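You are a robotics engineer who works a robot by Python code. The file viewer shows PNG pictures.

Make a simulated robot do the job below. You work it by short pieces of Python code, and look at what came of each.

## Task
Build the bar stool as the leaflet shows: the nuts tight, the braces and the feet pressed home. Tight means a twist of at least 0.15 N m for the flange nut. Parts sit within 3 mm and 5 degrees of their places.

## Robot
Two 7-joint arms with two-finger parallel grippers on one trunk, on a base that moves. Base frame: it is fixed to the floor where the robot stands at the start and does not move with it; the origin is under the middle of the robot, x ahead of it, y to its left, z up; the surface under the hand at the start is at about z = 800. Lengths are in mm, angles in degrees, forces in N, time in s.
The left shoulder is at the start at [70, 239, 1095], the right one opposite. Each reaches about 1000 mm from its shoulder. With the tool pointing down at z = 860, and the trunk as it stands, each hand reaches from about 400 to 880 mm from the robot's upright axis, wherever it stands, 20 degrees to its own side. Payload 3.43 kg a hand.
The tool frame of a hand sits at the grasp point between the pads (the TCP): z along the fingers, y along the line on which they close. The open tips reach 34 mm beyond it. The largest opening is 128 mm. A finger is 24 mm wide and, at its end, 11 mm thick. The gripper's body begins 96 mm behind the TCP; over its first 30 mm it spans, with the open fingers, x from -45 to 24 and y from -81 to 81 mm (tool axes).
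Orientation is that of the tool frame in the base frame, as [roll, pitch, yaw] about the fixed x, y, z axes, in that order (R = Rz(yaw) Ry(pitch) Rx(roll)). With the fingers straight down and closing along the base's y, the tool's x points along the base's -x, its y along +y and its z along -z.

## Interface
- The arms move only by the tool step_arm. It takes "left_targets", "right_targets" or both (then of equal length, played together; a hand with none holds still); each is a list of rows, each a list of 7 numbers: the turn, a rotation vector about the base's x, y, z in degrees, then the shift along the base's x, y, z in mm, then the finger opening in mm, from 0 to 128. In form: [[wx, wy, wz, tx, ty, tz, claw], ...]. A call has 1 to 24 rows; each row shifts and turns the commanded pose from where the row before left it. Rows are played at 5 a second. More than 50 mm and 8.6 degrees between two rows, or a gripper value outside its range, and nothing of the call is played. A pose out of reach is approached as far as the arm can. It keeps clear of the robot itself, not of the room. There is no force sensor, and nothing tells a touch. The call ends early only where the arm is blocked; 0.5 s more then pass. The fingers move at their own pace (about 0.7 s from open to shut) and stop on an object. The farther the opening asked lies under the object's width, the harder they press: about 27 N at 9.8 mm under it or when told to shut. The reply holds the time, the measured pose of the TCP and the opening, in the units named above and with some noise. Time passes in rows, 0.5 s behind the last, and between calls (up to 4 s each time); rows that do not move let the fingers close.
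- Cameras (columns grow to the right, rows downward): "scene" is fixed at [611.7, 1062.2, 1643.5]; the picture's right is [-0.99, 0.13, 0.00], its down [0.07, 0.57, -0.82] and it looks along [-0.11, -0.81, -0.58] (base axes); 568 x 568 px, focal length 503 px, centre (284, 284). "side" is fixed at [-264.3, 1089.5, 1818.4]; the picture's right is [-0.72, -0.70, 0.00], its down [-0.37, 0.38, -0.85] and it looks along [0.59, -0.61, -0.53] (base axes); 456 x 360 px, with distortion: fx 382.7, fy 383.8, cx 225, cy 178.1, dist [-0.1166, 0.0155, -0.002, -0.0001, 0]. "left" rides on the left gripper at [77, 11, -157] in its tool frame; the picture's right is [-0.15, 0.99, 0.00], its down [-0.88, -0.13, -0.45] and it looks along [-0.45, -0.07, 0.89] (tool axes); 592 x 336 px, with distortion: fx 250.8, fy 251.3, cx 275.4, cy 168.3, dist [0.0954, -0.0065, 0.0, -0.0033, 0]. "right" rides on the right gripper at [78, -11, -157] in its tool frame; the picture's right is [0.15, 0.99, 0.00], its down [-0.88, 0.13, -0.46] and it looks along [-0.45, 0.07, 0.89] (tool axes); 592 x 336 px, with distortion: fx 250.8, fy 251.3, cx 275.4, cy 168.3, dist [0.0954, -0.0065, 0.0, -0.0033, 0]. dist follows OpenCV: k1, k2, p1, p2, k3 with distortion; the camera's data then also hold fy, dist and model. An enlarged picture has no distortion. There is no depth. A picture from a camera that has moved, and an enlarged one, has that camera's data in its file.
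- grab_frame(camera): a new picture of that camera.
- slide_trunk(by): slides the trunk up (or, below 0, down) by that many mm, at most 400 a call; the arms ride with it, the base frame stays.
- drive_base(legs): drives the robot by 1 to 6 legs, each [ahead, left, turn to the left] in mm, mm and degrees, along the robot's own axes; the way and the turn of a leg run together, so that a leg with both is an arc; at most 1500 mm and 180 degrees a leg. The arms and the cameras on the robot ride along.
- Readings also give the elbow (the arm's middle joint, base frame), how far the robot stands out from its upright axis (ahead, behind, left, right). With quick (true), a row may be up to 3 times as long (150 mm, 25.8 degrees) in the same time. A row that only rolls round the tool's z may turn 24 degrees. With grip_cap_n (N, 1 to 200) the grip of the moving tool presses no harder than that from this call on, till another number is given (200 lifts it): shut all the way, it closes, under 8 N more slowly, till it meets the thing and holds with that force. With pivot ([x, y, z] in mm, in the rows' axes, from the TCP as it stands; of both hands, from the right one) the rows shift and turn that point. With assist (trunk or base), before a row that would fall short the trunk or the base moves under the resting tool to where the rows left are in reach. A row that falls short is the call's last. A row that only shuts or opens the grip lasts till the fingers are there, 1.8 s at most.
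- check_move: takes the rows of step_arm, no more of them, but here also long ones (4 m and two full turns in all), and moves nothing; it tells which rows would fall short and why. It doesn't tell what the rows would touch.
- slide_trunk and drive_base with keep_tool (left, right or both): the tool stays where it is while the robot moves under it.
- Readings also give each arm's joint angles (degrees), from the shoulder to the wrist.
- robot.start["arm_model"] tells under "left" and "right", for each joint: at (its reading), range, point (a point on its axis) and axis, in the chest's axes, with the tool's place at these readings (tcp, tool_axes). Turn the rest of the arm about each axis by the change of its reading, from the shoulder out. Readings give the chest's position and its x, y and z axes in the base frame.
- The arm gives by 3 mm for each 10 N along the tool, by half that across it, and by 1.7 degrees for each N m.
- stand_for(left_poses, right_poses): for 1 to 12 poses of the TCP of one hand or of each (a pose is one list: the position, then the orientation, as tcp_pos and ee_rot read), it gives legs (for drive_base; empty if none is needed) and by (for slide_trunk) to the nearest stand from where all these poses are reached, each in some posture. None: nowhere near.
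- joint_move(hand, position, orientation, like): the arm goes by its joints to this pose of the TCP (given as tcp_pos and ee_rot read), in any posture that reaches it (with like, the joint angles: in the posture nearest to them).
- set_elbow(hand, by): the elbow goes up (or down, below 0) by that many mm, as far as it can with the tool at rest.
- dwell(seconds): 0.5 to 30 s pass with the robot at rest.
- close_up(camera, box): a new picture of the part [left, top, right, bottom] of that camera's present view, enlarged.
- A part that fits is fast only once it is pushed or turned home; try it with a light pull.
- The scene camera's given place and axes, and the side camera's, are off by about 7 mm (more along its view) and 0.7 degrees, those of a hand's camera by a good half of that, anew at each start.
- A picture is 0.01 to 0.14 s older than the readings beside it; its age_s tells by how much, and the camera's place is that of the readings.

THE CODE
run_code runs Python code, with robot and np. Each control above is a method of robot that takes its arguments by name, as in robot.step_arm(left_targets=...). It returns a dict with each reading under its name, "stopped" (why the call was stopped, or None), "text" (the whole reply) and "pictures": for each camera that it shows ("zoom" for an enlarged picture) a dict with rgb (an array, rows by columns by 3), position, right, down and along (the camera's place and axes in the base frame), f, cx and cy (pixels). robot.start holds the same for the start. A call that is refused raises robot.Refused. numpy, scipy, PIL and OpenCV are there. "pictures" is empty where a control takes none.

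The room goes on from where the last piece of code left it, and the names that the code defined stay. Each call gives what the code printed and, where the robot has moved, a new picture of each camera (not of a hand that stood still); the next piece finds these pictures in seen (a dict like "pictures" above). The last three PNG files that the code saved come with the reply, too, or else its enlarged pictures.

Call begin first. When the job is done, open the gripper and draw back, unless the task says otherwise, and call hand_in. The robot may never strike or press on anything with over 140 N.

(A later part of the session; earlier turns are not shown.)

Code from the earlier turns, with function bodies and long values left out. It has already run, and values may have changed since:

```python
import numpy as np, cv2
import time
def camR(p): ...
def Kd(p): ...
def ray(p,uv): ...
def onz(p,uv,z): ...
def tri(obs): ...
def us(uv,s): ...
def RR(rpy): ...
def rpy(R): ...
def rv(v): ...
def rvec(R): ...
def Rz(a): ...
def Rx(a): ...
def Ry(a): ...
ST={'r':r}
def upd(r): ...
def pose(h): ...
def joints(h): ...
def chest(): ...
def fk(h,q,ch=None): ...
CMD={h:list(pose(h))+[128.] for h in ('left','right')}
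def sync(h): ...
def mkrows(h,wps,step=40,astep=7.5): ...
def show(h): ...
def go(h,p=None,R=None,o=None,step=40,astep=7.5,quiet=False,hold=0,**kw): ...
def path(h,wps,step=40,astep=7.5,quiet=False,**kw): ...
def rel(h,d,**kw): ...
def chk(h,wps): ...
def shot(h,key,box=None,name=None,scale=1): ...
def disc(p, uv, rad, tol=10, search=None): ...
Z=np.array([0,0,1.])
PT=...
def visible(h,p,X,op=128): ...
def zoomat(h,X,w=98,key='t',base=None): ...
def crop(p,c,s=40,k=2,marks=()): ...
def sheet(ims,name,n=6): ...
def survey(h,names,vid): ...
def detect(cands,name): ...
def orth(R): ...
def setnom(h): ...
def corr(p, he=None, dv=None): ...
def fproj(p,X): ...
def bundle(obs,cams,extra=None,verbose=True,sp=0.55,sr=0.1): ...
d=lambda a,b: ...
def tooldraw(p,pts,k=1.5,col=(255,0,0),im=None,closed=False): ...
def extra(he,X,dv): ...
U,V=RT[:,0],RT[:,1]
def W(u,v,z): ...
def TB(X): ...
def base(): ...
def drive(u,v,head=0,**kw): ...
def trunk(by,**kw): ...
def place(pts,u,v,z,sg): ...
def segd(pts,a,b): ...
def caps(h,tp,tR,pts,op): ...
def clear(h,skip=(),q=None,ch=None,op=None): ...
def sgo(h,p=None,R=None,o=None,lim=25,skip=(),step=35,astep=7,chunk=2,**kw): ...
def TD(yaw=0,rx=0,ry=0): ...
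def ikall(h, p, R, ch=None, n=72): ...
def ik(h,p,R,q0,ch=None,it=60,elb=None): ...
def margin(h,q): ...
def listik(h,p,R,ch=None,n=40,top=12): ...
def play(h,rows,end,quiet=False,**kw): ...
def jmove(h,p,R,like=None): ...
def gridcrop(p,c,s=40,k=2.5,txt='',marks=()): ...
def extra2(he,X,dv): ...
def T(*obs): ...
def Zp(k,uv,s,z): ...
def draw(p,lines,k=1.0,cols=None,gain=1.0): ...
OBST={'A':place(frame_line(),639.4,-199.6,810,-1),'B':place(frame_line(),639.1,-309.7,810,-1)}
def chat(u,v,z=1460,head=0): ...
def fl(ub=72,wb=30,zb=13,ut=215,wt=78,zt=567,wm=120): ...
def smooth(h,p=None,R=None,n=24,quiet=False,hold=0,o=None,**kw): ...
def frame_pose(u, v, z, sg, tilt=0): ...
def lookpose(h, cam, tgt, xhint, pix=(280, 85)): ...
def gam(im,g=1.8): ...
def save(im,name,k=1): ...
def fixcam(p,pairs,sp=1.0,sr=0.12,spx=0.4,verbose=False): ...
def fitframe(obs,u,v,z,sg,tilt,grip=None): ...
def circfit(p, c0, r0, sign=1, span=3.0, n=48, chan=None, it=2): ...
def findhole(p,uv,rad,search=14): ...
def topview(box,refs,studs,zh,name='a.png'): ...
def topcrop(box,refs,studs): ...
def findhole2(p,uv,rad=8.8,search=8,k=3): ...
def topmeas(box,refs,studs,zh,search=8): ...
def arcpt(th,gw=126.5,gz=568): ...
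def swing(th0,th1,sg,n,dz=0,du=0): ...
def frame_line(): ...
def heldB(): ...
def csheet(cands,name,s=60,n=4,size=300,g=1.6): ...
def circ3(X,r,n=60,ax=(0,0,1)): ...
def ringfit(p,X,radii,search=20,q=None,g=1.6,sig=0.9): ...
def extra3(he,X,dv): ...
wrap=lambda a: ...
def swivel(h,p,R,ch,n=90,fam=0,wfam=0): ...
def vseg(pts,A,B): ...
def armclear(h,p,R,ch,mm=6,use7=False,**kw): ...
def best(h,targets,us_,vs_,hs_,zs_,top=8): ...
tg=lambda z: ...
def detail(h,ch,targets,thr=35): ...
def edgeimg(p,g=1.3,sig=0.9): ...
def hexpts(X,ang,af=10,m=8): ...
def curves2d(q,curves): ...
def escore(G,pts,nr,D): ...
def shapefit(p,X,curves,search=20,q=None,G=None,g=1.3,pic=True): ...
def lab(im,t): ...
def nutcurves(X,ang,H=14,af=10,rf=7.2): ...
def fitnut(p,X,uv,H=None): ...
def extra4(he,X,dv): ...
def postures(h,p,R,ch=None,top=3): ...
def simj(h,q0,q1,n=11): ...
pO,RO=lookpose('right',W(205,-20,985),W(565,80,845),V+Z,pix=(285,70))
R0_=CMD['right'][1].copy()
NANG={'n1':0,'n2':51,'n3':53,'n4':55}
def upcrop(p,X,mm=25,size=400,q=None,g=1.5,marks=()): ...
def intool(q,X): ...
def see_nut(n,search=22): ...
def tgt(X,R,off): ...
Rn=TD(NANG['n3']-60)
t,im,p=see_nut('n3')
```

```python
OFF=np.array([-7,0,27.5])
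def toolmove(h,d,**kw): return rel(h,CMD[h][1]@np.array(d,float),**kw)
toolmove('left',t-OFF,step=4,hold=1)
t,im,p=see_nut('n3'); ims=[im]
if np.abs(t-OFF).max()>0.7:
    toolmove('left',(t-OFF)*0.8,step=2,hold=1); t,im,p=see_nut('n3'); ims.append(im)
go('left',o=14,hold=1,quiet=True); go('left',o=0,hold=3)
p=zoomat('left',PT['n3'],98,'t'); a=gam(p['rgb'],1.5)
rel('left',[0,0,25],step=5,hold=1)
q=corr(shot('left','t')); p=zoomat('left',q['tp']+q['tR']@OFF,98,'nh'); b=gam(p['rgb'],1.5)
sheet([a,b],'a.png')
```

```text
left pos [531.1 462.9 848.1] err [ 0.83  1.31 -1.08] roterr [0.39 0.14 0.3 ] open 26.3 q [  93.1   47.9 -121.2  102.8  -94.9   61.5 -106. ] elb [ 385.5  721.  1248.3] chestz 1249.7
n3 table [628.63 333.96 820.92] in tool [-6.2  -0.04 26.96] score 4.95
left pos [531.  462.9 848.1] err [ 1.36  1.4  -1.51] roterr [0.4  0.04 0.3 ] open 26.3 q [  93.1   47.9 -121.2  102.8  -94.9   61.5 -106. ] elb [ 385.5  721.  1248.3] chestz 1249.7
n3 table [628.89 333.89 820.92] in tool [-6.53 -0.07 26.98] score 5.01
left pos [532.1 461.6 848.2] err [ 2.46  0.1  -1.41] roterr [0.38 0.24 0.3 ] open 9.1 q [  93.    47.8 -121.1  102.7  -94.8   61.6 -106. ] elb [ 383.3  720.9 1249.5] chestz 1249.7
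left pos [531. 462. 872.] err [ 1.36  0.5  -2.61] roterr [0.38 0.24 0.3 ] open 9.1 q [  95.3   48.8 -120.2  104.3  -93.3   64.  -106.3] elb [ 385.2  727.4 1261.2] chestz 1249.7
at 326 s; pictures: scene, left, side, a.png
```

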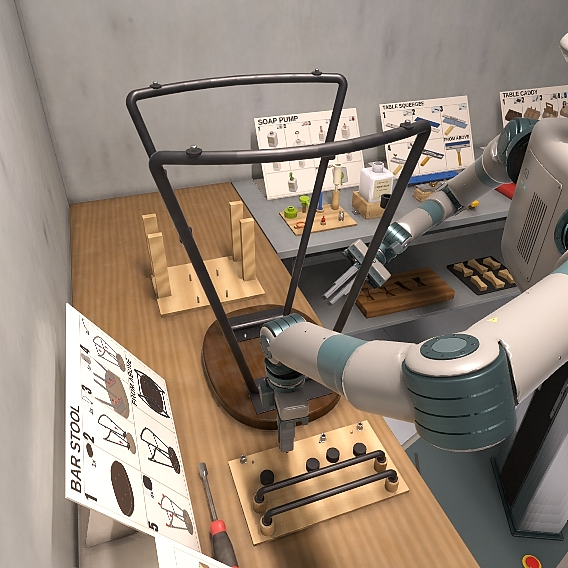

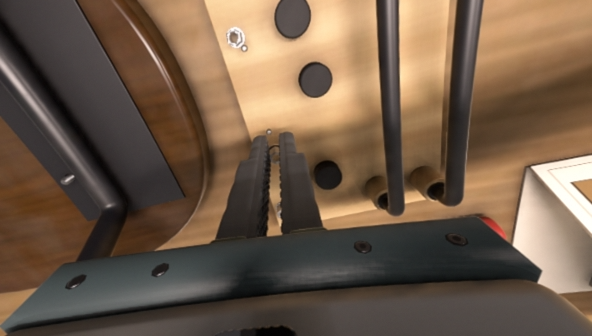

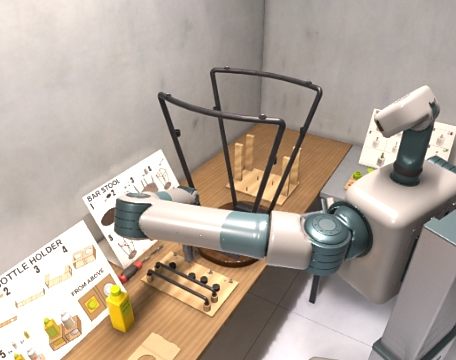

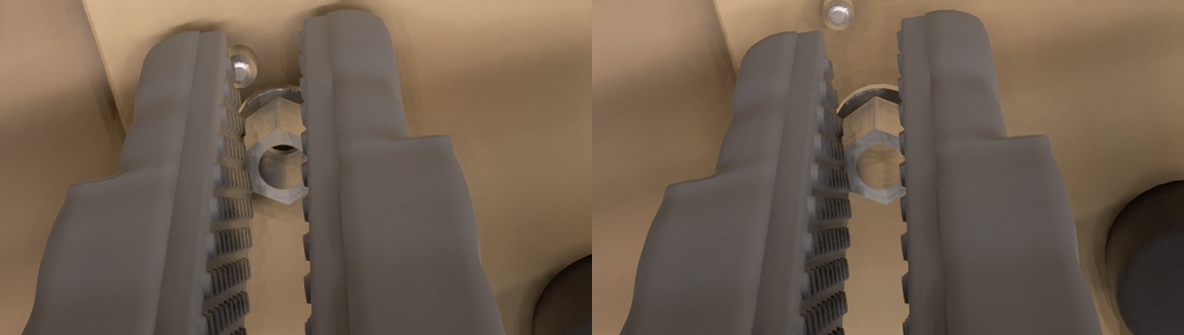

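```python
def nut_in_hand(z=27.2,x0=-6.7):
    q=corr(shot('left','t')); X=q['tp']+q['tR']@np.array([x0,0,z]); p=zoomat('left',X,98,'nh'); q=corr(p); X=q['tp']+q['tR']@np.array([x0,0,z])
    loc=lambda pts:q['tp']+np.array(pts)@q['tR'].T
    a=np.radians(np.arange(0,361,60)); v=np.c_[5.7*np.cos(a)+x0,5.7*np.sin(a),np.full(7,z+0.3)]; tt=np.linspace(.12,.88,8)[:,None]
    b=np.radians(np.linspace(60,300,20))+np.pi*0; b=np.radians(np.linspace(-200,20,24)); c_=np.radians(np.linspace(-45,30,12))
    cur=[loc(v[i]+(v[i+1]-v[i])*tt) for i in(3,5)]+[loc(np.c_[3.25*np.cos(b)+x0,3.25*np.sin(b),np.full(24,z)])]+[loc(np.c_[6.9*np.cos(c_)+x0,6.9*np.sin(c_),np.full(12,z+12.4)])]
    c,s_,im=shapefit(p,X,cur,12,q); o,r_=ray(q,c); o=intool(q,o); r_=q['tR'].T@r_; t=o+r_*(z-o[2])/r_[2]; print('nut in hand',t,round(s_,2)); return t,im
NH,im=nut_in_hand(); save(im,'a.png',2)
sgo('left',W(590,380,990),TD(30),chunk=3)
sgo('left',W(570,360,990),TD(85),chunk=3)
sgo('left',W(570,140,990),TD(85),chunk=1,lim=15,step=30)
```

```text
nut in hand [-6.93 -0.31 27.2 ] 3.4
left pos [491.5 502.  987.6] err [ 0.35  0.73 -2.4 ] roterr [ 0.07  0.07 -0.2 ] open 9.1 q [ 107.8   58.8 -117.8  115.9  -87.2   74.9  -70.6] elb [ 330.9  785.8 1313. ] chestz 1252.4
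   table [590.5  380.63 987.6 ] min clear (69, 'body', 'A') now [(100, 'body', 'A'), (131, 'cam', 'A')]
left pos [476.2 478.2 986.5] err [ 0.12  0.86 -3.5 ] roterr [0.16 0.32 0.1 ] open 9.1 q [ 108.7   56.3 -118.7  118.7  -86.9   73.9  -10.6] elb [ 339.7  778.8 1317. ] chestz 1249.1
   table [570.31 360.82 986.5 ] min clear (102, 'body', 'A') now [(116, 'cam', 'A'), (121, 'body', 'A')]
left pos [527.5 264.4 987.9] err [ 2.68  1.6  -2.1 ] roterr [0.07 0.21 0.  ] open 9.1 q [ 103.1   26.8 -112.9   98.5  -80.4   71.9   -2.2] elb [ 436.8  576.3 1328.4] chestz 1248.8
   table [572.97 140.96 987.9 ] min clear (28, 'body', 'A') now [(48, 'body', 'A'), (52, 'fore', 'A')]
at 340 s; pictures: scene, left, side, a.png
```

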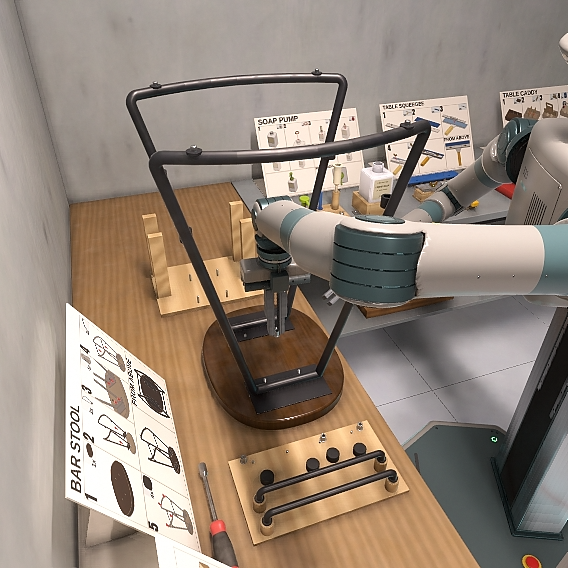

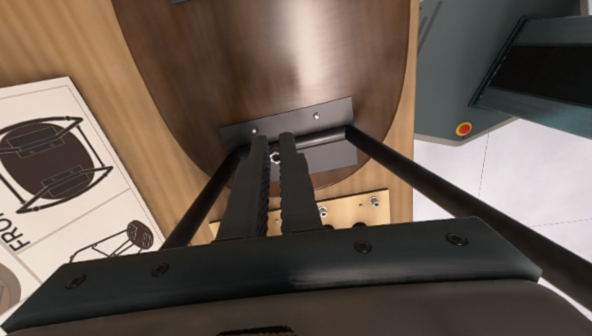

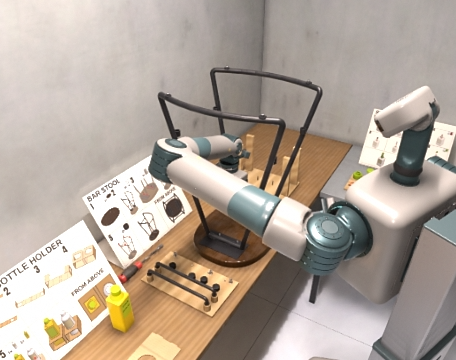

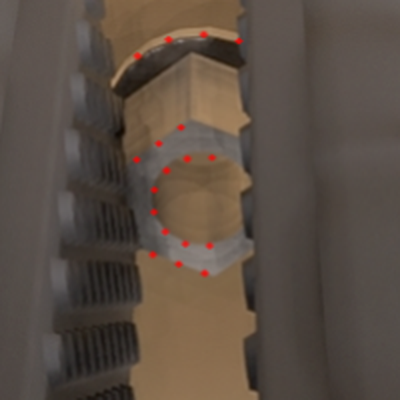

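```python
def elbow(h,z):
    by=z-fk(h,joints(h))[2][3][2]
    if abs(by)>8:
        r=upd(robot.set_elbow(hand=h,by=float(by))); print('elbow',r['stopped'],TB(fk(h,joints(h))[2][3]),clear(h,('f1','f2','body')))
def frame_line():
    leg=np.linspace([72,28,12.5],[215,77,567],80); t=np.linspace(-1,1,41)
    top=np.c_[215*t,125-48*t**2,np.full(41,567.)]
    return np.vstack([leg,leg*[-1,1,1],top,np.linspace([-72,28,12.5],[72,28,12.5],20),[[180,42,424],[-180,42,424],[162,96,578],[-162,96,578]]])
OBST['A']=place(frame_line(),565,157.4,830.5,1); OBST['B']=place(frame_line(),565,1.4,830.5,-1)
def boxclear(p,R,op=10):
    o=(np.vstack([OBST['A'],OBST['B']])-p)@R; out=[]
    for nm,lo,hi in [('rail',(-24,-81,-126),(24,81,-96)),('house',(-46,-40,-165),(24,40,-96)),('house2',(-24,-62,-160),(24,62,-96)),('cam',(30,-14,-200),(108,36,-148)),('fing',(-12,-op/2-11,-96),(12,op/2+11,34))]:
        e=np.maximum(0,np.maximum(np.array(lo)-o,o-np.array(hi))); out.append((round(float(np.linalg.norm(e,axis=1).min()-9.5),1),nm))
    return sorted(out)[:2]
for n,ys in [('s_lf',(95,90,85,60,30,25,20)),('s_ln',(85,90,95,120,150,155))]:
    for y in ys:
        R_=TD(y); print(n,y,boxclear(tgt(np.r_[PT[n][:2],847],R_,[-7,0,27]),R_,10),boxclear(tgt(np.r_[PT[n][:2],847],R_,[-7,0,27]),R_,15)[0])
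elbow('left',1260)
Rn=TD(88); NB=NH+[0,0.3,13.2]
sgo('left',tgt(PT['s_lf']+[0,0,60],Rn,NB),Rn,chunk=1,skip=('f1','f2','body'),step=25)
go('left',tgt(PT['s_lf']+[0,0,22],Rn,NB),step=10,hold=1)
shot('left','t',[180,70,380,184],'a.png',2)
p=zoomat('right',PT['s_lf']+[0,0,10],98,'o'); save(upcrop(p,PT['s_lf']+[0,0,10],35,700),'b.png')
```

```text
s_lf 95 [(7.0, 'rail'), (8.0, 'house2')] (7.0, 'rail')
s_lf 90 [(12.8, 'rail'), (12.9, 'house2')] (12.8, 'rail')
s_lf 85 [(11.8, 'house'), (12.3, 'fing')] (11.8, 'house')
s_lf 60 [(6.4, 'fing'), (17.5, 'house')] (5.0, 'fing')
s_lf 30 [(2.4, 'fing'), (26.0, 'house')] (0.1, 'fing')
s_lf 25 [(2.5, 'fing'), (25.6, 'house')] (0.1, 'fing')
s_lf 20 [(2.1, 'fing'), (24.6, 'house')] (0.1, 'fing')
s_ln 85 [(7.0, 'rail'), (7.9, 'house2')] (7.0, 'rail')
s_ln 90 [(12.7, 'rail'), (12.9, 'house2')] (12.7, 'rail')
s_ln 95 [(11.7, 'house'), (12.3, 'fing')] (11.7, 'house')
s_ln 120 [(6.4, 'fing'), (17.4, 'house')] (5.0, 'fing')
s_ln 150 [(2.4, 'fing'), (26.0, 'house')] (0.1, 'fing')
s_ln 155 [(2.5, 'fing'), (25.5, 'house')] (0.1, 'fing')
elbow None [ 560.84  474.8  1260.97] [(86, 'fore', 'A'), (92, 'wrist', 'A')]
left pos [558.8 282.1 940.4] err [ 2.42  1.46 -0.81] roterr [0.29 0.06 0.1 ] open 9.1 q [ 88.   30.  -98.2  92.9 -92.4  81.   -3.7] elb [ 442.4  595.4 1228.1] chestz 1249.7
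   table [607.41 151.29 940.4 ] min clear (47, 'wrist', 'A') now [(47, 'wrist', 'A'), (66, 'fore2', 'A')]
left pos [557.9 281.  901.4] err [ 1.52  0.36 -1.81] roterr [ 0.31 -0.04  0.1 ] open 9.1 q [ 84.9  29.4 -99.2  91.5 -95.1  78.5  -4. ] elb [ 440.2  589.5 1207.4] chestz 1249.7
at 345 s; pictures: scene, left, side, a.png, b.png
```

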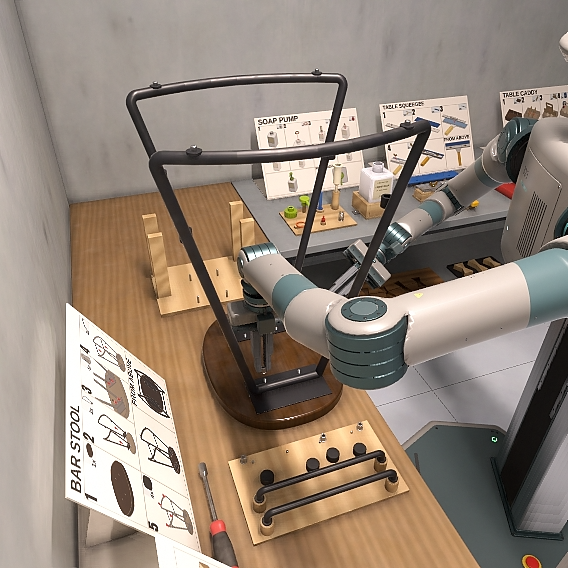

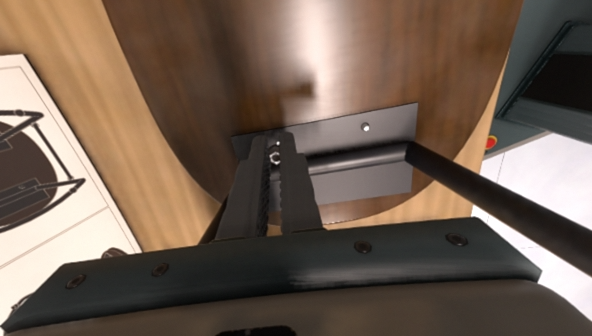

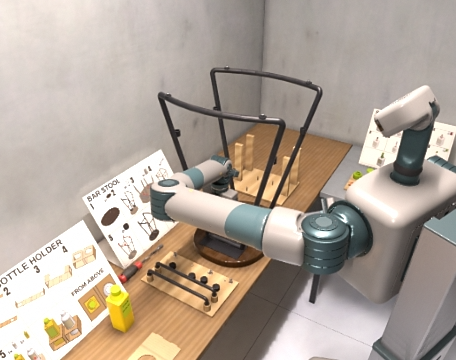

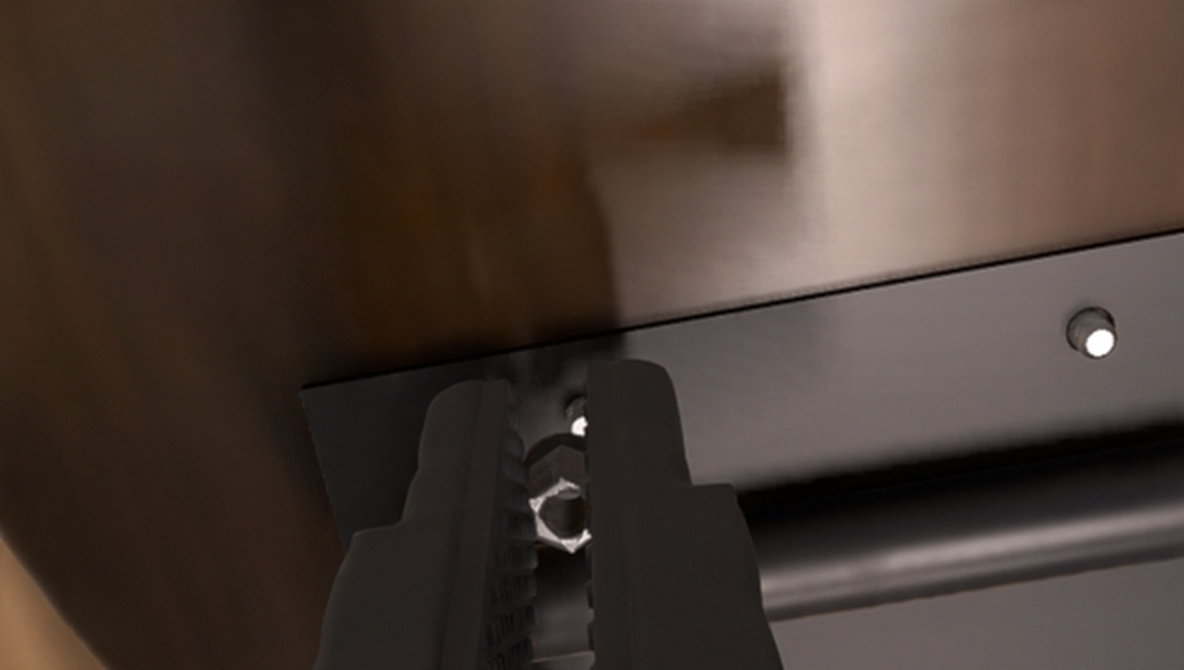

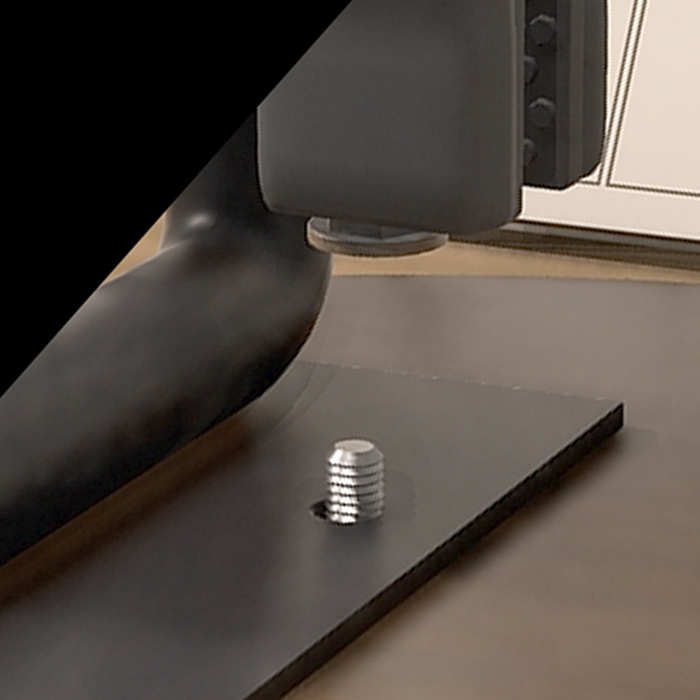

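```python
def arc3(X,r,a0,a1,n=20):
    a=np.radians(np.linspace(a0,a1,n)); return X+r*np.c_[np.cos(a),np.sin(a),0*a]
def see_stud(h,n,search=16):
    p=zoomat(h,PT[n],98,'t'); q=corr(p); X=PT[n]; cur=[circ3(X,1.8,24)]
    if h=='right':
        a=X-q['position']; az=np.degrees(np.arctan2(a[1],a[0])); s_=np.cross(a,Z); s_/=np.linalg.norm(s_)
        cur=[arc3(X,1.8,az-80,az+80,12)]+[np.linspace(X+sg*s_*2.9-Z*1.5,X+sg*s_*2.9-Z*5.5,8) for sg in(-1,1)]+[np.linspace(X+sg*s_*2.0-Z*0.2,X+sg*s_*2.8-Z*1.0,4) for sg in(-1,1)]
    else: cur.append(circ3(X-Z*1.2,3,24))
    c,s_,im=shapefit(p,X,cur,search,q); return p,c,im
def see_flange(p,q,X,search=25):
    a=X-q['position']; az=np.degrees(np.arctan2(a[1],a[0]))
    cur=[arc3(X,6.9,az+85,az+275,30),arc3(X+Z*1.3,6.9,az+70,az+290,30)]
    return shapefit(p,X,cur,search,q)
def measure(n,ref,NB,target_visible=True):
    ims=[]
    p,c,im=see_stud('left',ref); ims.append(im); q=fixcam(p,[(PT[ref],c)],sp=0.7,sr=0.08)
    XL=q['tp']+q['tR']@NB; print('left cam: nut-stud',TB(XL-PT[n]),' reading',TB(p['tp']+p['tR']@NB-PT[n]))
    m=n if target_visible else ref
    p,c,im=see_stud('right',m); ims.append(im); qo=fixcam(p,[(PT[m],c)],sp=0.7,sr=0.08)
    p2=zoomat('right',XL,98,'o'); q2=dict(qo); q2.update({k:p2[k] for k in('rgb','f','cx','cy')})
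    c,s_,im=see_flange(p2,q2,XL); ims.append(im); o,r_=ray(q2,c); XO=o+r_*((XL-o)@r_); print('observer: nut-stud',TB(XO-PT[n]),round(s_,2))
    ims.append(cv2.resize(upcrop(p2,PT[n]+Z*4,16,400,q2),(200,200),interpolation=cv2.INTER_AREA))
    return XL-PT[n],XO-PT[n],ims
a,b,ims=measure('s_lf','s_ln',NB); sheet([cv2.resize(i,(300,300)) for i in ims],'a.png')
```

```text
left cam: nut-stud [ 2.47 -1.69 21.73]  reading [ 1.63  0.23 20.22]
observer: nut-stud [ 2.11 -1.22 21.24] 4.82
at 345 s; pictures: a.png
```

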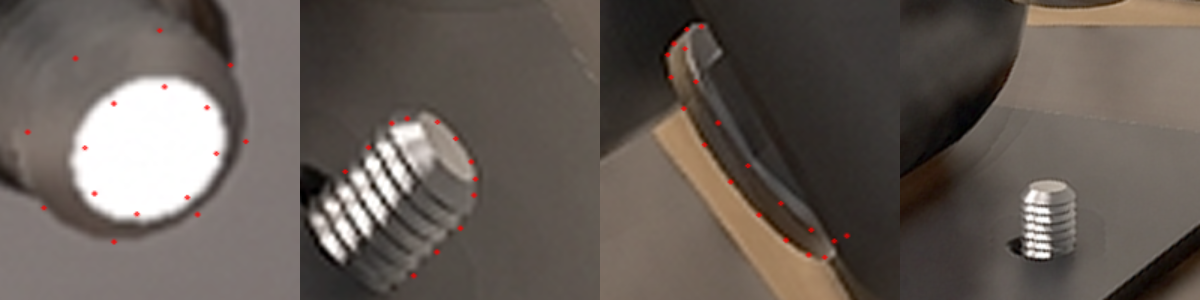

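```python
rel('left',-b*[1,1,0]-Z*(b[2]-3.5),step=4,hold=2,quiet=True); IM=[]
for i in range(5):
    a,b,ims=measure('s_lf','s_ln',NB,False); 
    if np.linalg.norm(b[:2])<0.45: break
    rel('left',-b*[.9,.9,0],step=2,hold=2,quiet=True)
IM+=ims
rel('left',-Z*(b[2]+1.0),step=1,hold=2); a,b,ims=measure('s_lf','s_ln',NB,False); IM+=ims
rel('left',-Z*2,step=1,hold=2); a,b,ims=measure('s_lf','s_ln',NB,False); IM+=ims
sheet([cv2.resize(i,(280,280)) for i in IM],'a.png',4)
```

```text
left cam: nut-stud [-0.02 -0.32  3.77]  reading [-0.96  1.02  3.22]
observer: nut-stud [-0.06 -0.48  3.46] 3.94
left cam: nut-stud [-0.44  0.13  4.17]  reading [-0.96  1.02  3.02]
observer: nut-stud [-0.88  0.21  3.  ] 4.19
left cam: nut-stud [0.16 0.71 4.52]  reading [0.31 1.95 2.02]
observer: nut-stud [-0.14  0.63  3.57] 4.24
left cam: nut-stud [-0.08  0.12  4.44]  reading [-0.67  2.17  3.82]
observer: nut-stud [-0.39  0.18  3.6 ] 4.09
left pos [555.  282.1 879.2] err [-0.06  0.83 -1.67] roterr [0.2  0.04 0.1 ] open 9.2 q [ 83.1  29.3 -99.8  91.  -96.6  77.   -3.9] elb [ 442.4  589.3 1197.3] chestz 1249.7
left cam: nut-stud [-0.32  0.22 -1.5 ]  reading [-1.03  1.87 -1.99]
observer: nut-stud [-0.29 -0.13 -1.85] 3.91
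left pos [555.  282.1 879.2] err [-0.06  0.83  0.33] roterr [0.28 0.15 0.1 ] open 8.9 q [ 83.   29.2 -99.8  90.7 -96.5  77.   -4.1] elb [ 437.9  589.1 1195.4] chestz 1249.4
left cam: nut-stud [-0.31  0.17 -1.48]  reading [-1.1   1.95 -1.98]
observer: nut-stud [-0.28 -0.21 -1.86] 4.03
at 352 s; pictures: scene, left, side, a.png
```

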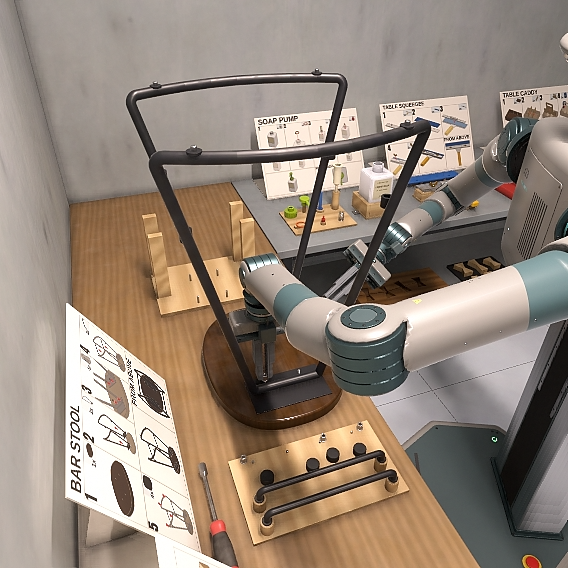

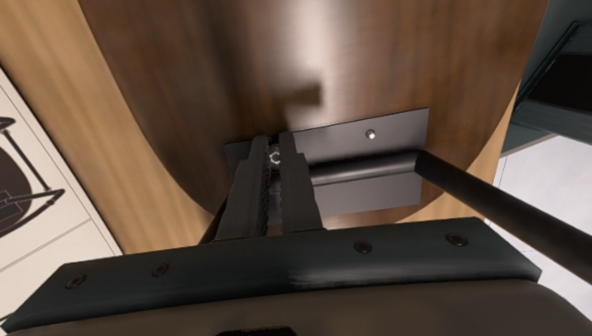

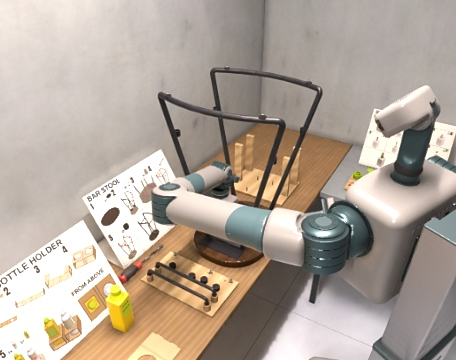

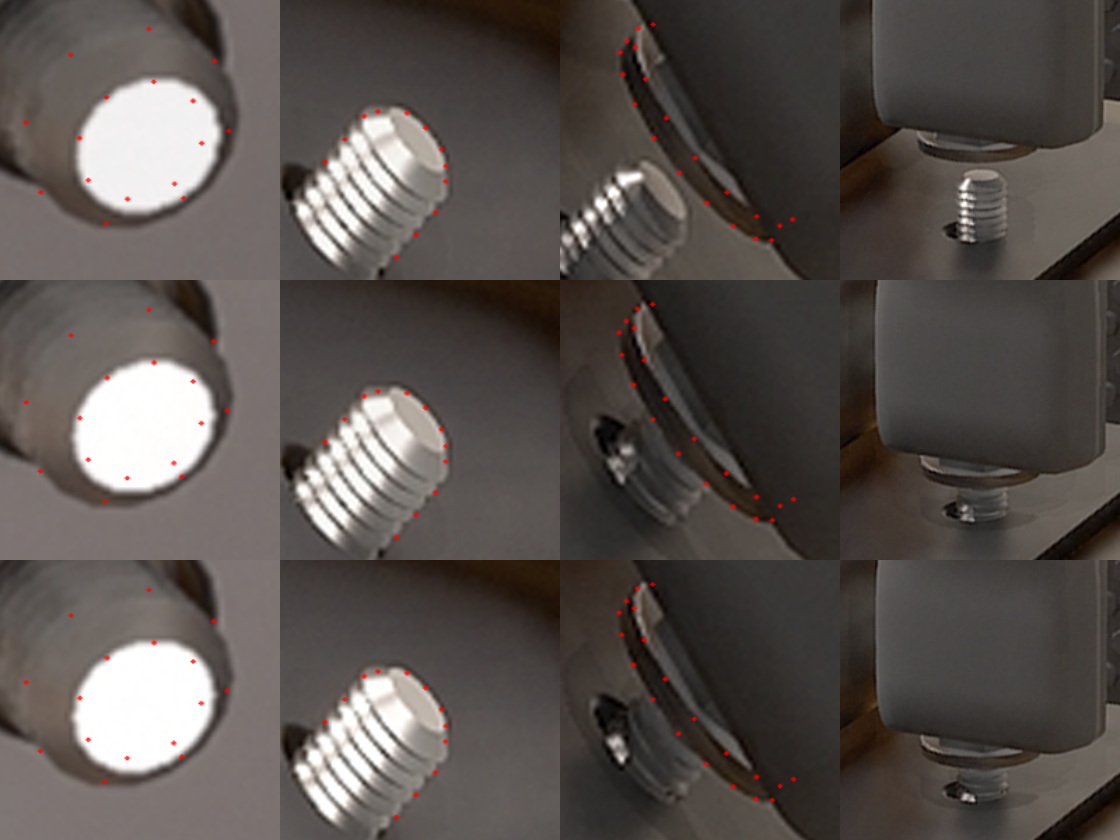

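```python
def arcwps(h,off,deg,dz=0,o=None,astep=7.5,start=None):
    p0,R0=start or CMD[h][:2]; c=p0+R0@off; n=max(1,int(np.ceil(abs(deg)/astep-1e-6))); out=[]
    for k in np.arange(1,n+1)/n:
        R=Rz(deg*k)@R0; out.append((c-R@off+Z*dz*k,R,o))
    return out
def turn(h,off,deg,dz=0,astep=7.5,hold=1,quiet=False,o=None):
    w=arcwps(h,off,deg,dz,o,astep); return path(h,w+[(None,None,None)]*hold,astep=8.5,quiet=quiet)
AX=np.array([NB[0],0,0.])
turn('left',AX,-60,astep=5)
a,b,ims=measure('s_lf','s_ln',NB,False); IM=ims
q=corr(shot('left','t')); p=zoomat('left',PT['s_lf']+Z*12,98,'t'); save(gam(p['rgb'],1.6),'b.png',1.5)
sheet([cv2.resize(i,(280,280)) for i in IM],'a.png',4)
```

```text
left pos [549.6 284.  878.8] err [ 1.08  0.46 -0.07] roterr [ 0.21 -0.09  0.3 ] open 8.9 q [  84.7   29.5 -102.3   92.4  -95.7   75.4  -62.4] elb [ 437.   593.8 1206.6] chestz 1247.8
left cam: nut-stud [-0.17  0.06 -1.9 ]  reading [ 0.08  1.27 -2.39]
observer: nut-stud [-0.17 -0.12 -2.11] 4.0
at 354 s; pictures: scene, left, side, b.png, a.png
```

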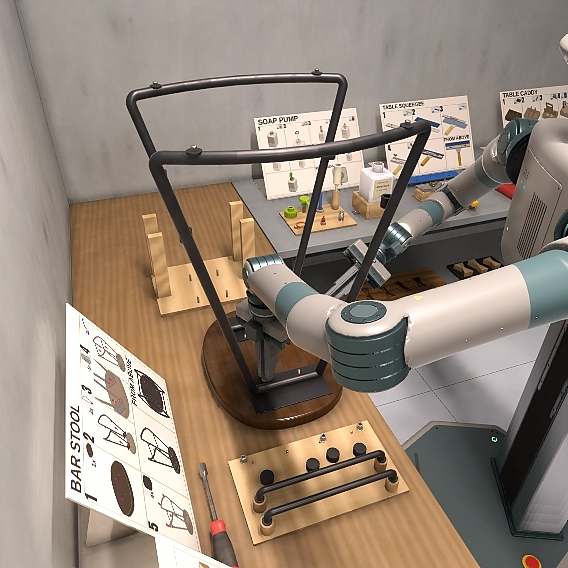

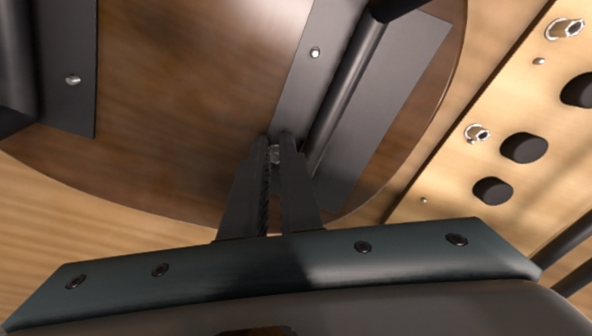

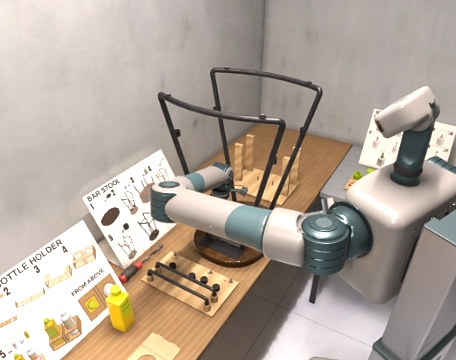

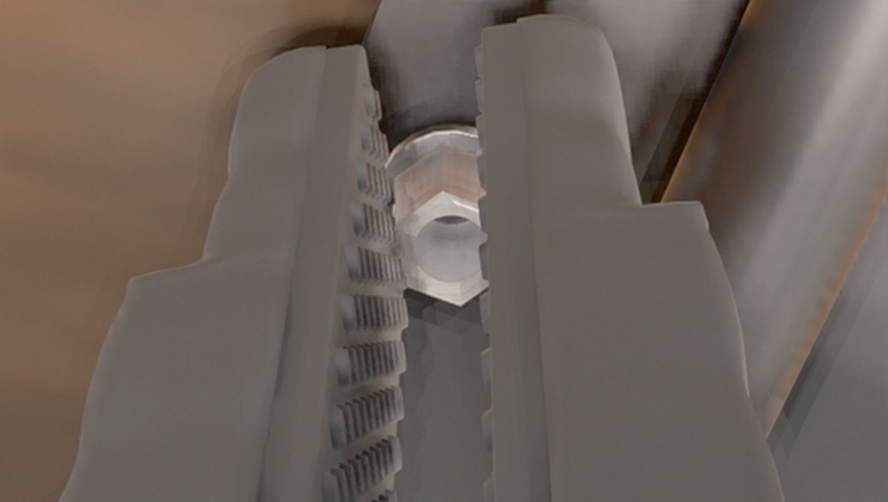

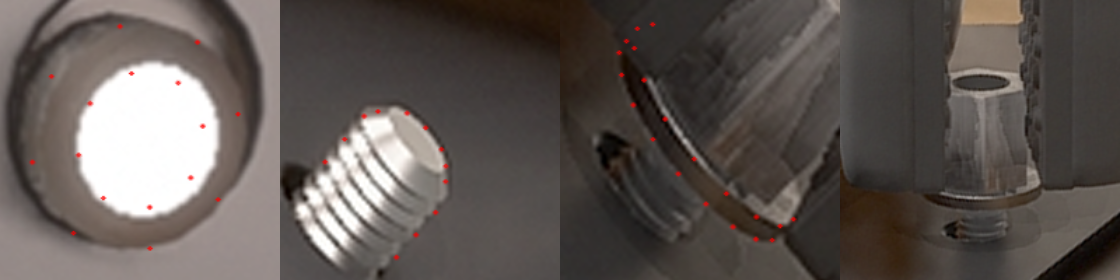

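```python
def obs_flange(n,ref,zguess,pic=False):
    p,c,im=see_stud('right',ref); qo=fixcam(p,[(PT[ref],c)],sp=0.7,sr=0.08)
    X=PT[n]+Z*zguess; p2=zoomat('right',X,98,'o'); q2=dict(qo); q2.update({k:p2[k] for k in('rgb','f','cx','cy')})
    c,s_,im=see_flange(p2,q2,X,10); o,r_=ray(q2,c); hz=r_*[1,1,0]; XO=o+r_*((X-o)@hz)/(r_@hz)
    return XO-PT[n],upcrop(p2,PT[n]+Z*2,16,300,q2)
rel('left',Z*1.2,quiet=True); go('left',o=16,hold=2,quiet=True)
e,im=obs_flange('s_lf','s_ln',-2); print(TB(e)); IM=[im]
for k in range(3):
    turn('left',AX,60,dz=0.6,quiet=True,hold=0)
    go('left',o=0,hold=1,quiet=True); o1=ST['r']['left_opening']
    turn('left',AX,-60,dz=-0.8,quiet=True,hold=0); o2=ST['r']['left_opening']
    go('left',o=16,hold=0,quiet=True)
    e,im=obs_flange('s_lf','s_ln',-2.3); print(k,o1,o2,TB(e),TB(pose('left')[0]-CMD['left'][0])); IM.append(im)
sheet(IM,'a.png')
```

```text
[-0.04  0.1  -2.2 ]
0 9.2 9.2 [-0.04  0.09 -2.35] [ 1.71 -0.03 -0.77]
1 9.2 9.2 [-0.03  0.06 -2.53] [ 0.    0.57 -0.27]
2 9.2 9.2 [-0.07  0.16 -2.72] [ 0.56  0.75 -0.97]
at 373 s; pictures: scene, left, side, a.png
```

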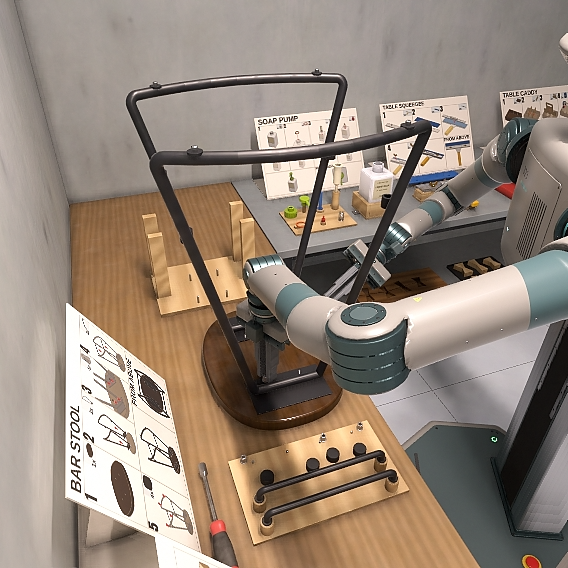

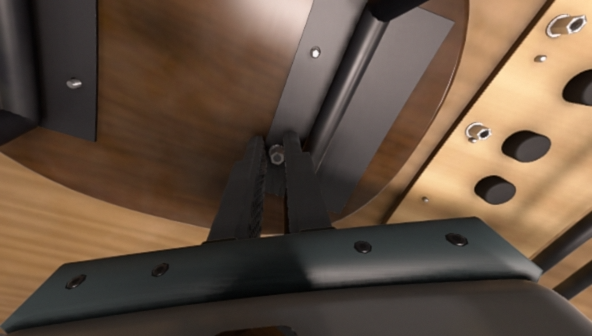

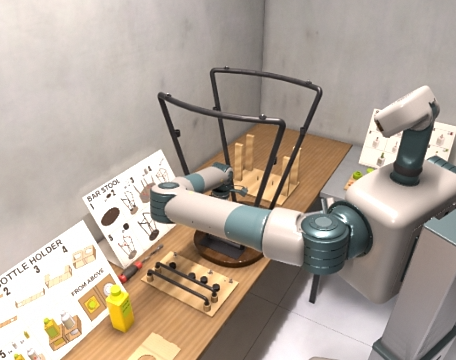

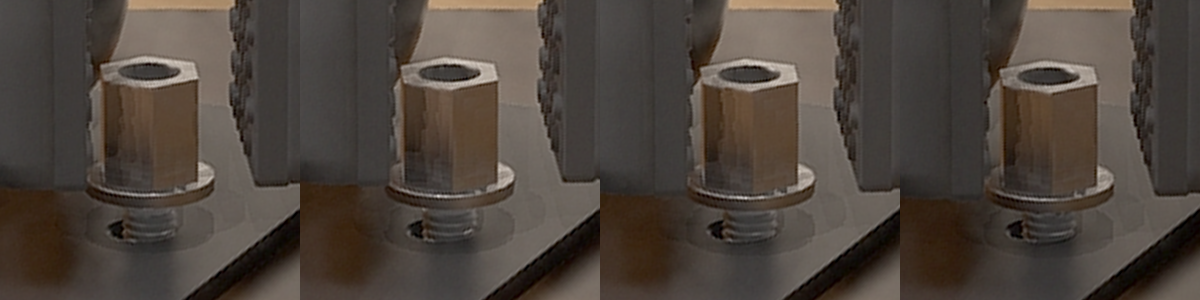

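```python
def rundown(n,ref,z0,zstop,nmax=40,every=4):
    z=z0; IM=[]; log=[]
    for k in range(nmax):
        turn('left',AX,60,dz=0.2,quiet=True,hold=0)
        go('left',o=0,hold=1,quiet=True); o1=ST['r']['left_opening']
        turn('left',AX,-60,dz=-0.367,quiet=True,hold=0); o2=ST['r']['left_opening']
        go('left',o=15.5,hold=0,quiet=True); z-=0.167; log.append((o1,o2))
        bad=max(o1,o2)>9.9 or min(o1,o2)<7.5
        if k%every==every-1 or z<zstop+0.1 or bad:
            e,im=obs_flange(n,ref,z); print(k,log[-1],'pred',round(z,2),'meas',round(e[2],2),'lat',round(float(np.linalg.norm(e[:2])),2),clear('left',('f1','f2','body','cam'))[0]); IM.append(im)
            if abs(e[2]-z)>0.45 or bad: print('check!',log); z=e[2]; break
            z=e[2]
            if z<zstop+0.1: break
    return z,IM
t0=time.time(); z,IM=rundown('s_lf','s_ln',-2.72,-6.6); print(time.time()-t0); sheet(IM[-8:],'a.png',4)
```

```text
3 (9.2, 9.2) pred -3.39 meas -3.39 lat 0.3 (35, 'wrist', 'A')
7 (9.2, 9.2) pred -4.06 meas -3.92 lat 0.37 (34, 'wrist', 'A')
11 (9.1, 9.1) pred -4.59 meas -4.7 lat 0.34 (36, 'wrist', 'A')
15 (9.3, 9.3) pred -5.37 meas -5.27 lat 0.4 (35, 'wrist', 'A')
19 (9.1, 9.0) pred -5.94 meas -4.26 lat 0.34 (35, 'wrist', 'A')
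check! [(9.1, 9.1), (9.3, 9.3), (9.2, 9.2), (9.2, 9.2), (9.1, 9.1), (9.1, 9.1), (9.2, 9.2), (9.2, 9.2), (9.4, 9.4), (9.1, 9.1), (9.3, 9.3), (9.1, 9.1), (9.2, 9.2), (9.2, 9.2), (9.3, 9.3), (9.3, 9.3), (9.0, 9.0), (9.4, 9.3), (9.1, 9.1), (9.1, 9.0)]
166.94405484199524
at 485 s; pictures: scene, side, a.png
```

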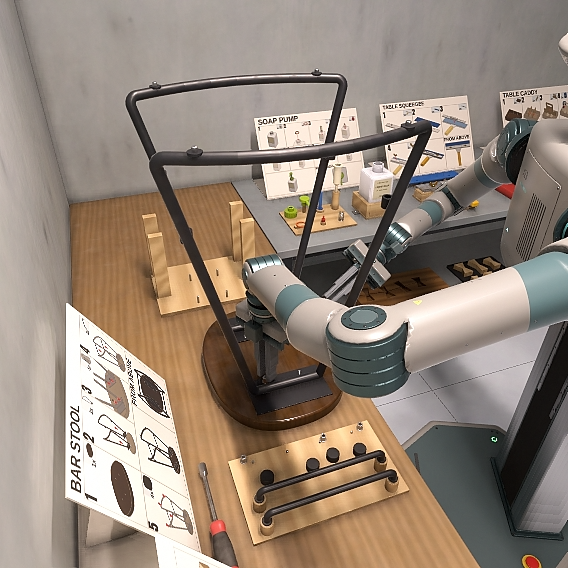

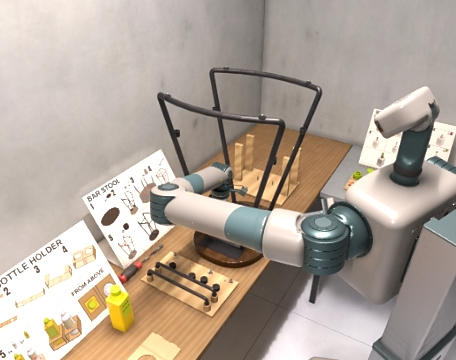

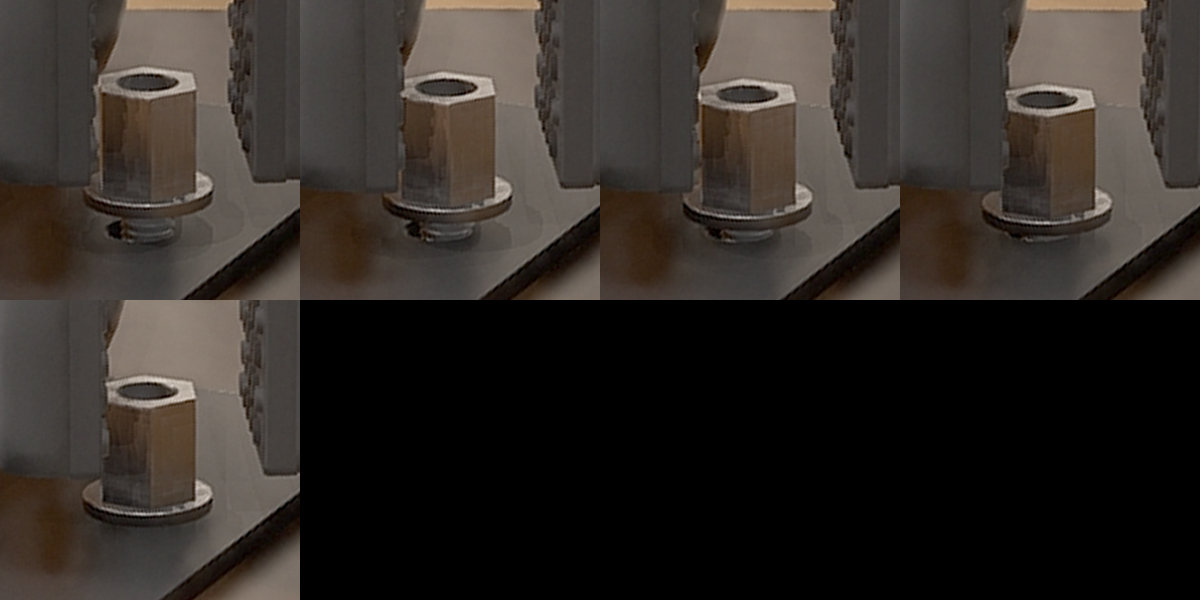

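```python
show('left')
rel('left',Z*16,step=8)
def camz():
    p,c,im=see_stud('left','s_ln'); q=fixcam(p,[(PT['s_ln'],c)],sp=0.7,sr=0.08); return TB(q['tp']),TB(p['tp'])
print(camz())
for i in range(3):
    r=upd(robot.step_arm(left_targets=[[0,0,0,0,0,0.04,15.5]]*24)); print(r['left_tcp_pos'])
for i in range(3):
    r=upd(robot.step_arm(left_targets=[[0,0,0,0,0,0.06,15.5]]*24)); print(r['left_tcp_pos'])
```

```text
left pos [549.4 283.8 880.4] err [0.88 0.26 4.27] roterr [-0.2   0.23  0.1 ] open 14.9 q [  83.8   29.9 -100.7   92.5  -96.1   76.3  -63. ] elb [ 437.8  593.5 1196.8] chestz 1246.4
left pos [550.1 285.1 893.4] err [1.58 1.56 1.27] roterr [-0.13  0.15  0.1 ] open 14.9 q [  84.9   30.3 -100.1   93.4  -95.2   77.4  -62.8] elb [ 435.6  595.2 1208.4] chestz 1246.4
(array([598.93, 154.58, 896.19]), array([599.59, 156.14, 893.4 ]))
[550.2, 284.7, 893.9]
[550.2, 284.7, 893.9]
[550.2, 284.7, 893.9]
[550.5, 284.9, 896.9]
[548.0, 284.0, 900.2]
[550.0, 284.4, 901.5]
at 515 s; pictures: scene, left, side, 770_zoom.png
```

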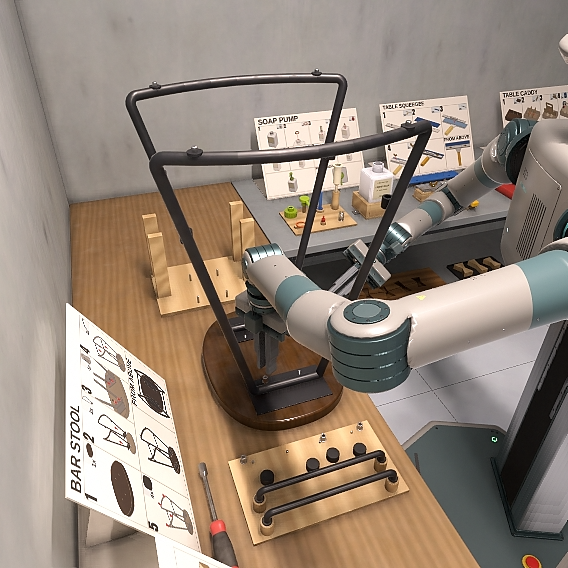

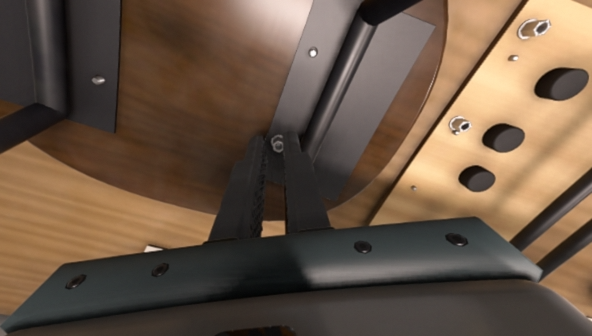

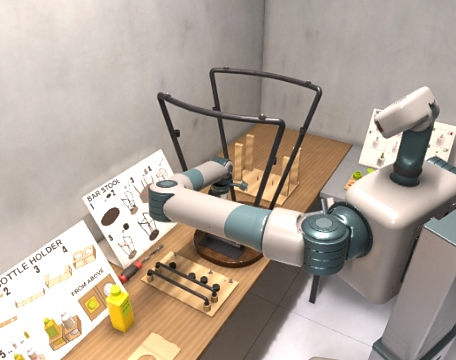

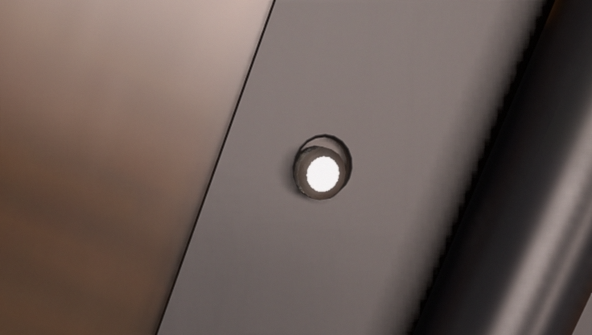

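```python
CMD['left'][0]=CMD['left'][0]+Z*(7.2+3.3)
REM={h:[np.zeros(3),np.eye(3)] for h in('left','right')}
def quant(h,rows):
    out=[]
    for r_ in rows:
        if not any(r_[:6]): out.append(list(r_)); continue
        d_=np.array(r_[3:6])+REM[h][0]; dq=np.round(d_,1); REM[h][0]=d_-dq
        Rw=rv(r_[:3])@REM[h][1]; wq=np.round(rvec(Rw),1); REM[h][1]=Rw@rv(wq).T
        out.append([float(x) for x in(*wq,*dq,r_[6])])
    return out
def play(h,rows,end,quiet=False,**kw):
    rows=quant(h,rows)
    for i in range(0,len(rows),24):
        r=upd(robot.step_arm(**{h+'_targets':rows[i:i+24]},**kw))
        odd=[l for l in r['text'].split('\n') if l.split(':')[0] not in robot.start and 'joints allow' not in l]
        if odd: print('NOTE',odd)
        if r['stopped'] or any('reach' in l or 'short' in l for l in odd):
            print('STOPPED',r['stopped']); CMD[h][2]=rows[min(i+23,len(rows)-1)][6]; sync(h); show(h); raise RuntimeError('stopped')
    CMD[h]=[np.array(end[0]),np.array(end[1]),end[2]]
    if not quiet: show(h)
    return r
HS=('f1','f2','body','cam')
def guard(h,p=None,R=None,o=None,step=25,astep=7,chunk=2,lim=15,blim=8):
    # move with a check of the hand's boxes along the way beforehand, and of the arm while moving
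    p0,R0,o0=CMD[h]; p=p0 if p is None else p; R=R0 if R is None else R; w=rvec(R@R0.T)
    b=min(boxclear(p0+(p-p0)*k,rv(w*k)@R0,max(o0,o or 0))[0] for k in np.linspace(0,1,25))
    if b[0]<blim: raise RuntimeError('hand path too close %s'%(b,))
    rows,end=mkrows(h,[(p,R,o)],step,astep); mn=(999,); last=clear(h,HS)[0][0]
    for i in range(0,len(rows),chunk):
        rr=rows[i:i+chunk]; p_,R_,_=CMD[h]
        for r_ in rr: p_=p_+r_[3:6]; R_=rv(r_[:3])@R_
        play(h,rr,(p_,R_,end[2]),True); c=clear(h,HS)[0]; mn=min(mn,c)
        if c[0]<lim+15 and c[0]<last-3 and c[1]!='wrist' or c[0]<lim-5: show(h); raise RuntimeError('close %s'%(c,))
        last=c[0]
    print('at',TB(pose(h)[0]),'err',TB(pose(h)[0]-CMD[h][0]),'hand',b,'arm',mn,'q',np.round(joints(h)),'elb',np.round(TB(fk(h,joints(h))[2][3])))
def pick_nut(n,yaw):
    Rn=TD(yaw); guard('left',tgt(PT[n],Rn,[-7,0,34+60]),Rn,o=26,step=35,chunk=3)
    go('left',tgt(PT[n],Rn,[-7,0,34+8]),step=15,hold=1,quiet=True)
    t,im,p=see_nut(n); toolmove('left',t-OFF,step=4,hold=1,quiet=True)
    t,im,p=see_nut(n)
    if np.abs(t-OFF).max()>0.9: toolmove('left',(t-OFF)*0.8,step=2,hold=1,quiet=True); t,im,p=see_nut(n)
    go('left',o=14,hold=1,quiet=True); go('left',o=0,hold=3,quiet=True)
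    rel('left',[0,0,30],step=6,hold=1)
    nh,im2=nut_in_hand(t[2],t[0]); return np.array([nh[0],0,nh[2]+13.2]),[im,im2]
guard('left',W(585,140,960),TD(50)); guard('left',W(575,150,990),TD(50)); guard('left',W(575,370,990),TD(50))
NB,ims=pick_nut('n4',NANG['n4']-60); sheet(ims,'a.png')
```

```text
at [585.14 140.35 959.5 ] err [ 0.14  0.35 -0.5 ] hand (17.4, 'fing') arm (59, 'wrist', 'A') q [ 90.  29. -98.  96. -90.  82. -38.] elb [ 560.  473. 1244.]
at [575.69 150.7  990.5 ] err [0.69 0.7  0.5 ] hand (59.1, 'rail') arm (86, 'wrist', 'A') q [ 93.  31. -97.  99. -89.  84. -36.] elb [ 560.  486. 1262.]
at [576.38 370.82 987.3 ] err [ 1.38  0.82 -2.7 ] hand (36.2, 'rail') arm (73, 'wrist', 'A') q [ 94.  60. -99. 118. -91.  84. -47.] elb [ 498.  700. 1261.]
at [696.36 320.28 914.1 ] err [ 2.04  0.61 -0.8 ] hand (26.2, 'rail') arm (51, 'fore2', 'A') q [  86.   48. -100.   90.  -92.   78. -117.] elb [ 538.  612. 1227.]
n4 table [700.25 319.39 820.9 ] in tool [-6.06 -0.64 42.28] score 4.5
n4 table [700.94 318.81 820.9 ] in tool [-7.15  0.02 27.09] score 4.42
left pos [604.3 464.1 877.5] err [-1.11 -0.69 -0.62] roterr [-0.14  0.28  0.  ] open 9.2 q [  84.9   46.8 -102.1   88.7  -93.2   74.  -117.3] elb [ 389.7  713.9 1212.8] chestz 1244.1
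nut in hand [-7.3  -0.41 27.09] 2.97
at 532 s; pictures: scene, left, side, a.png
```

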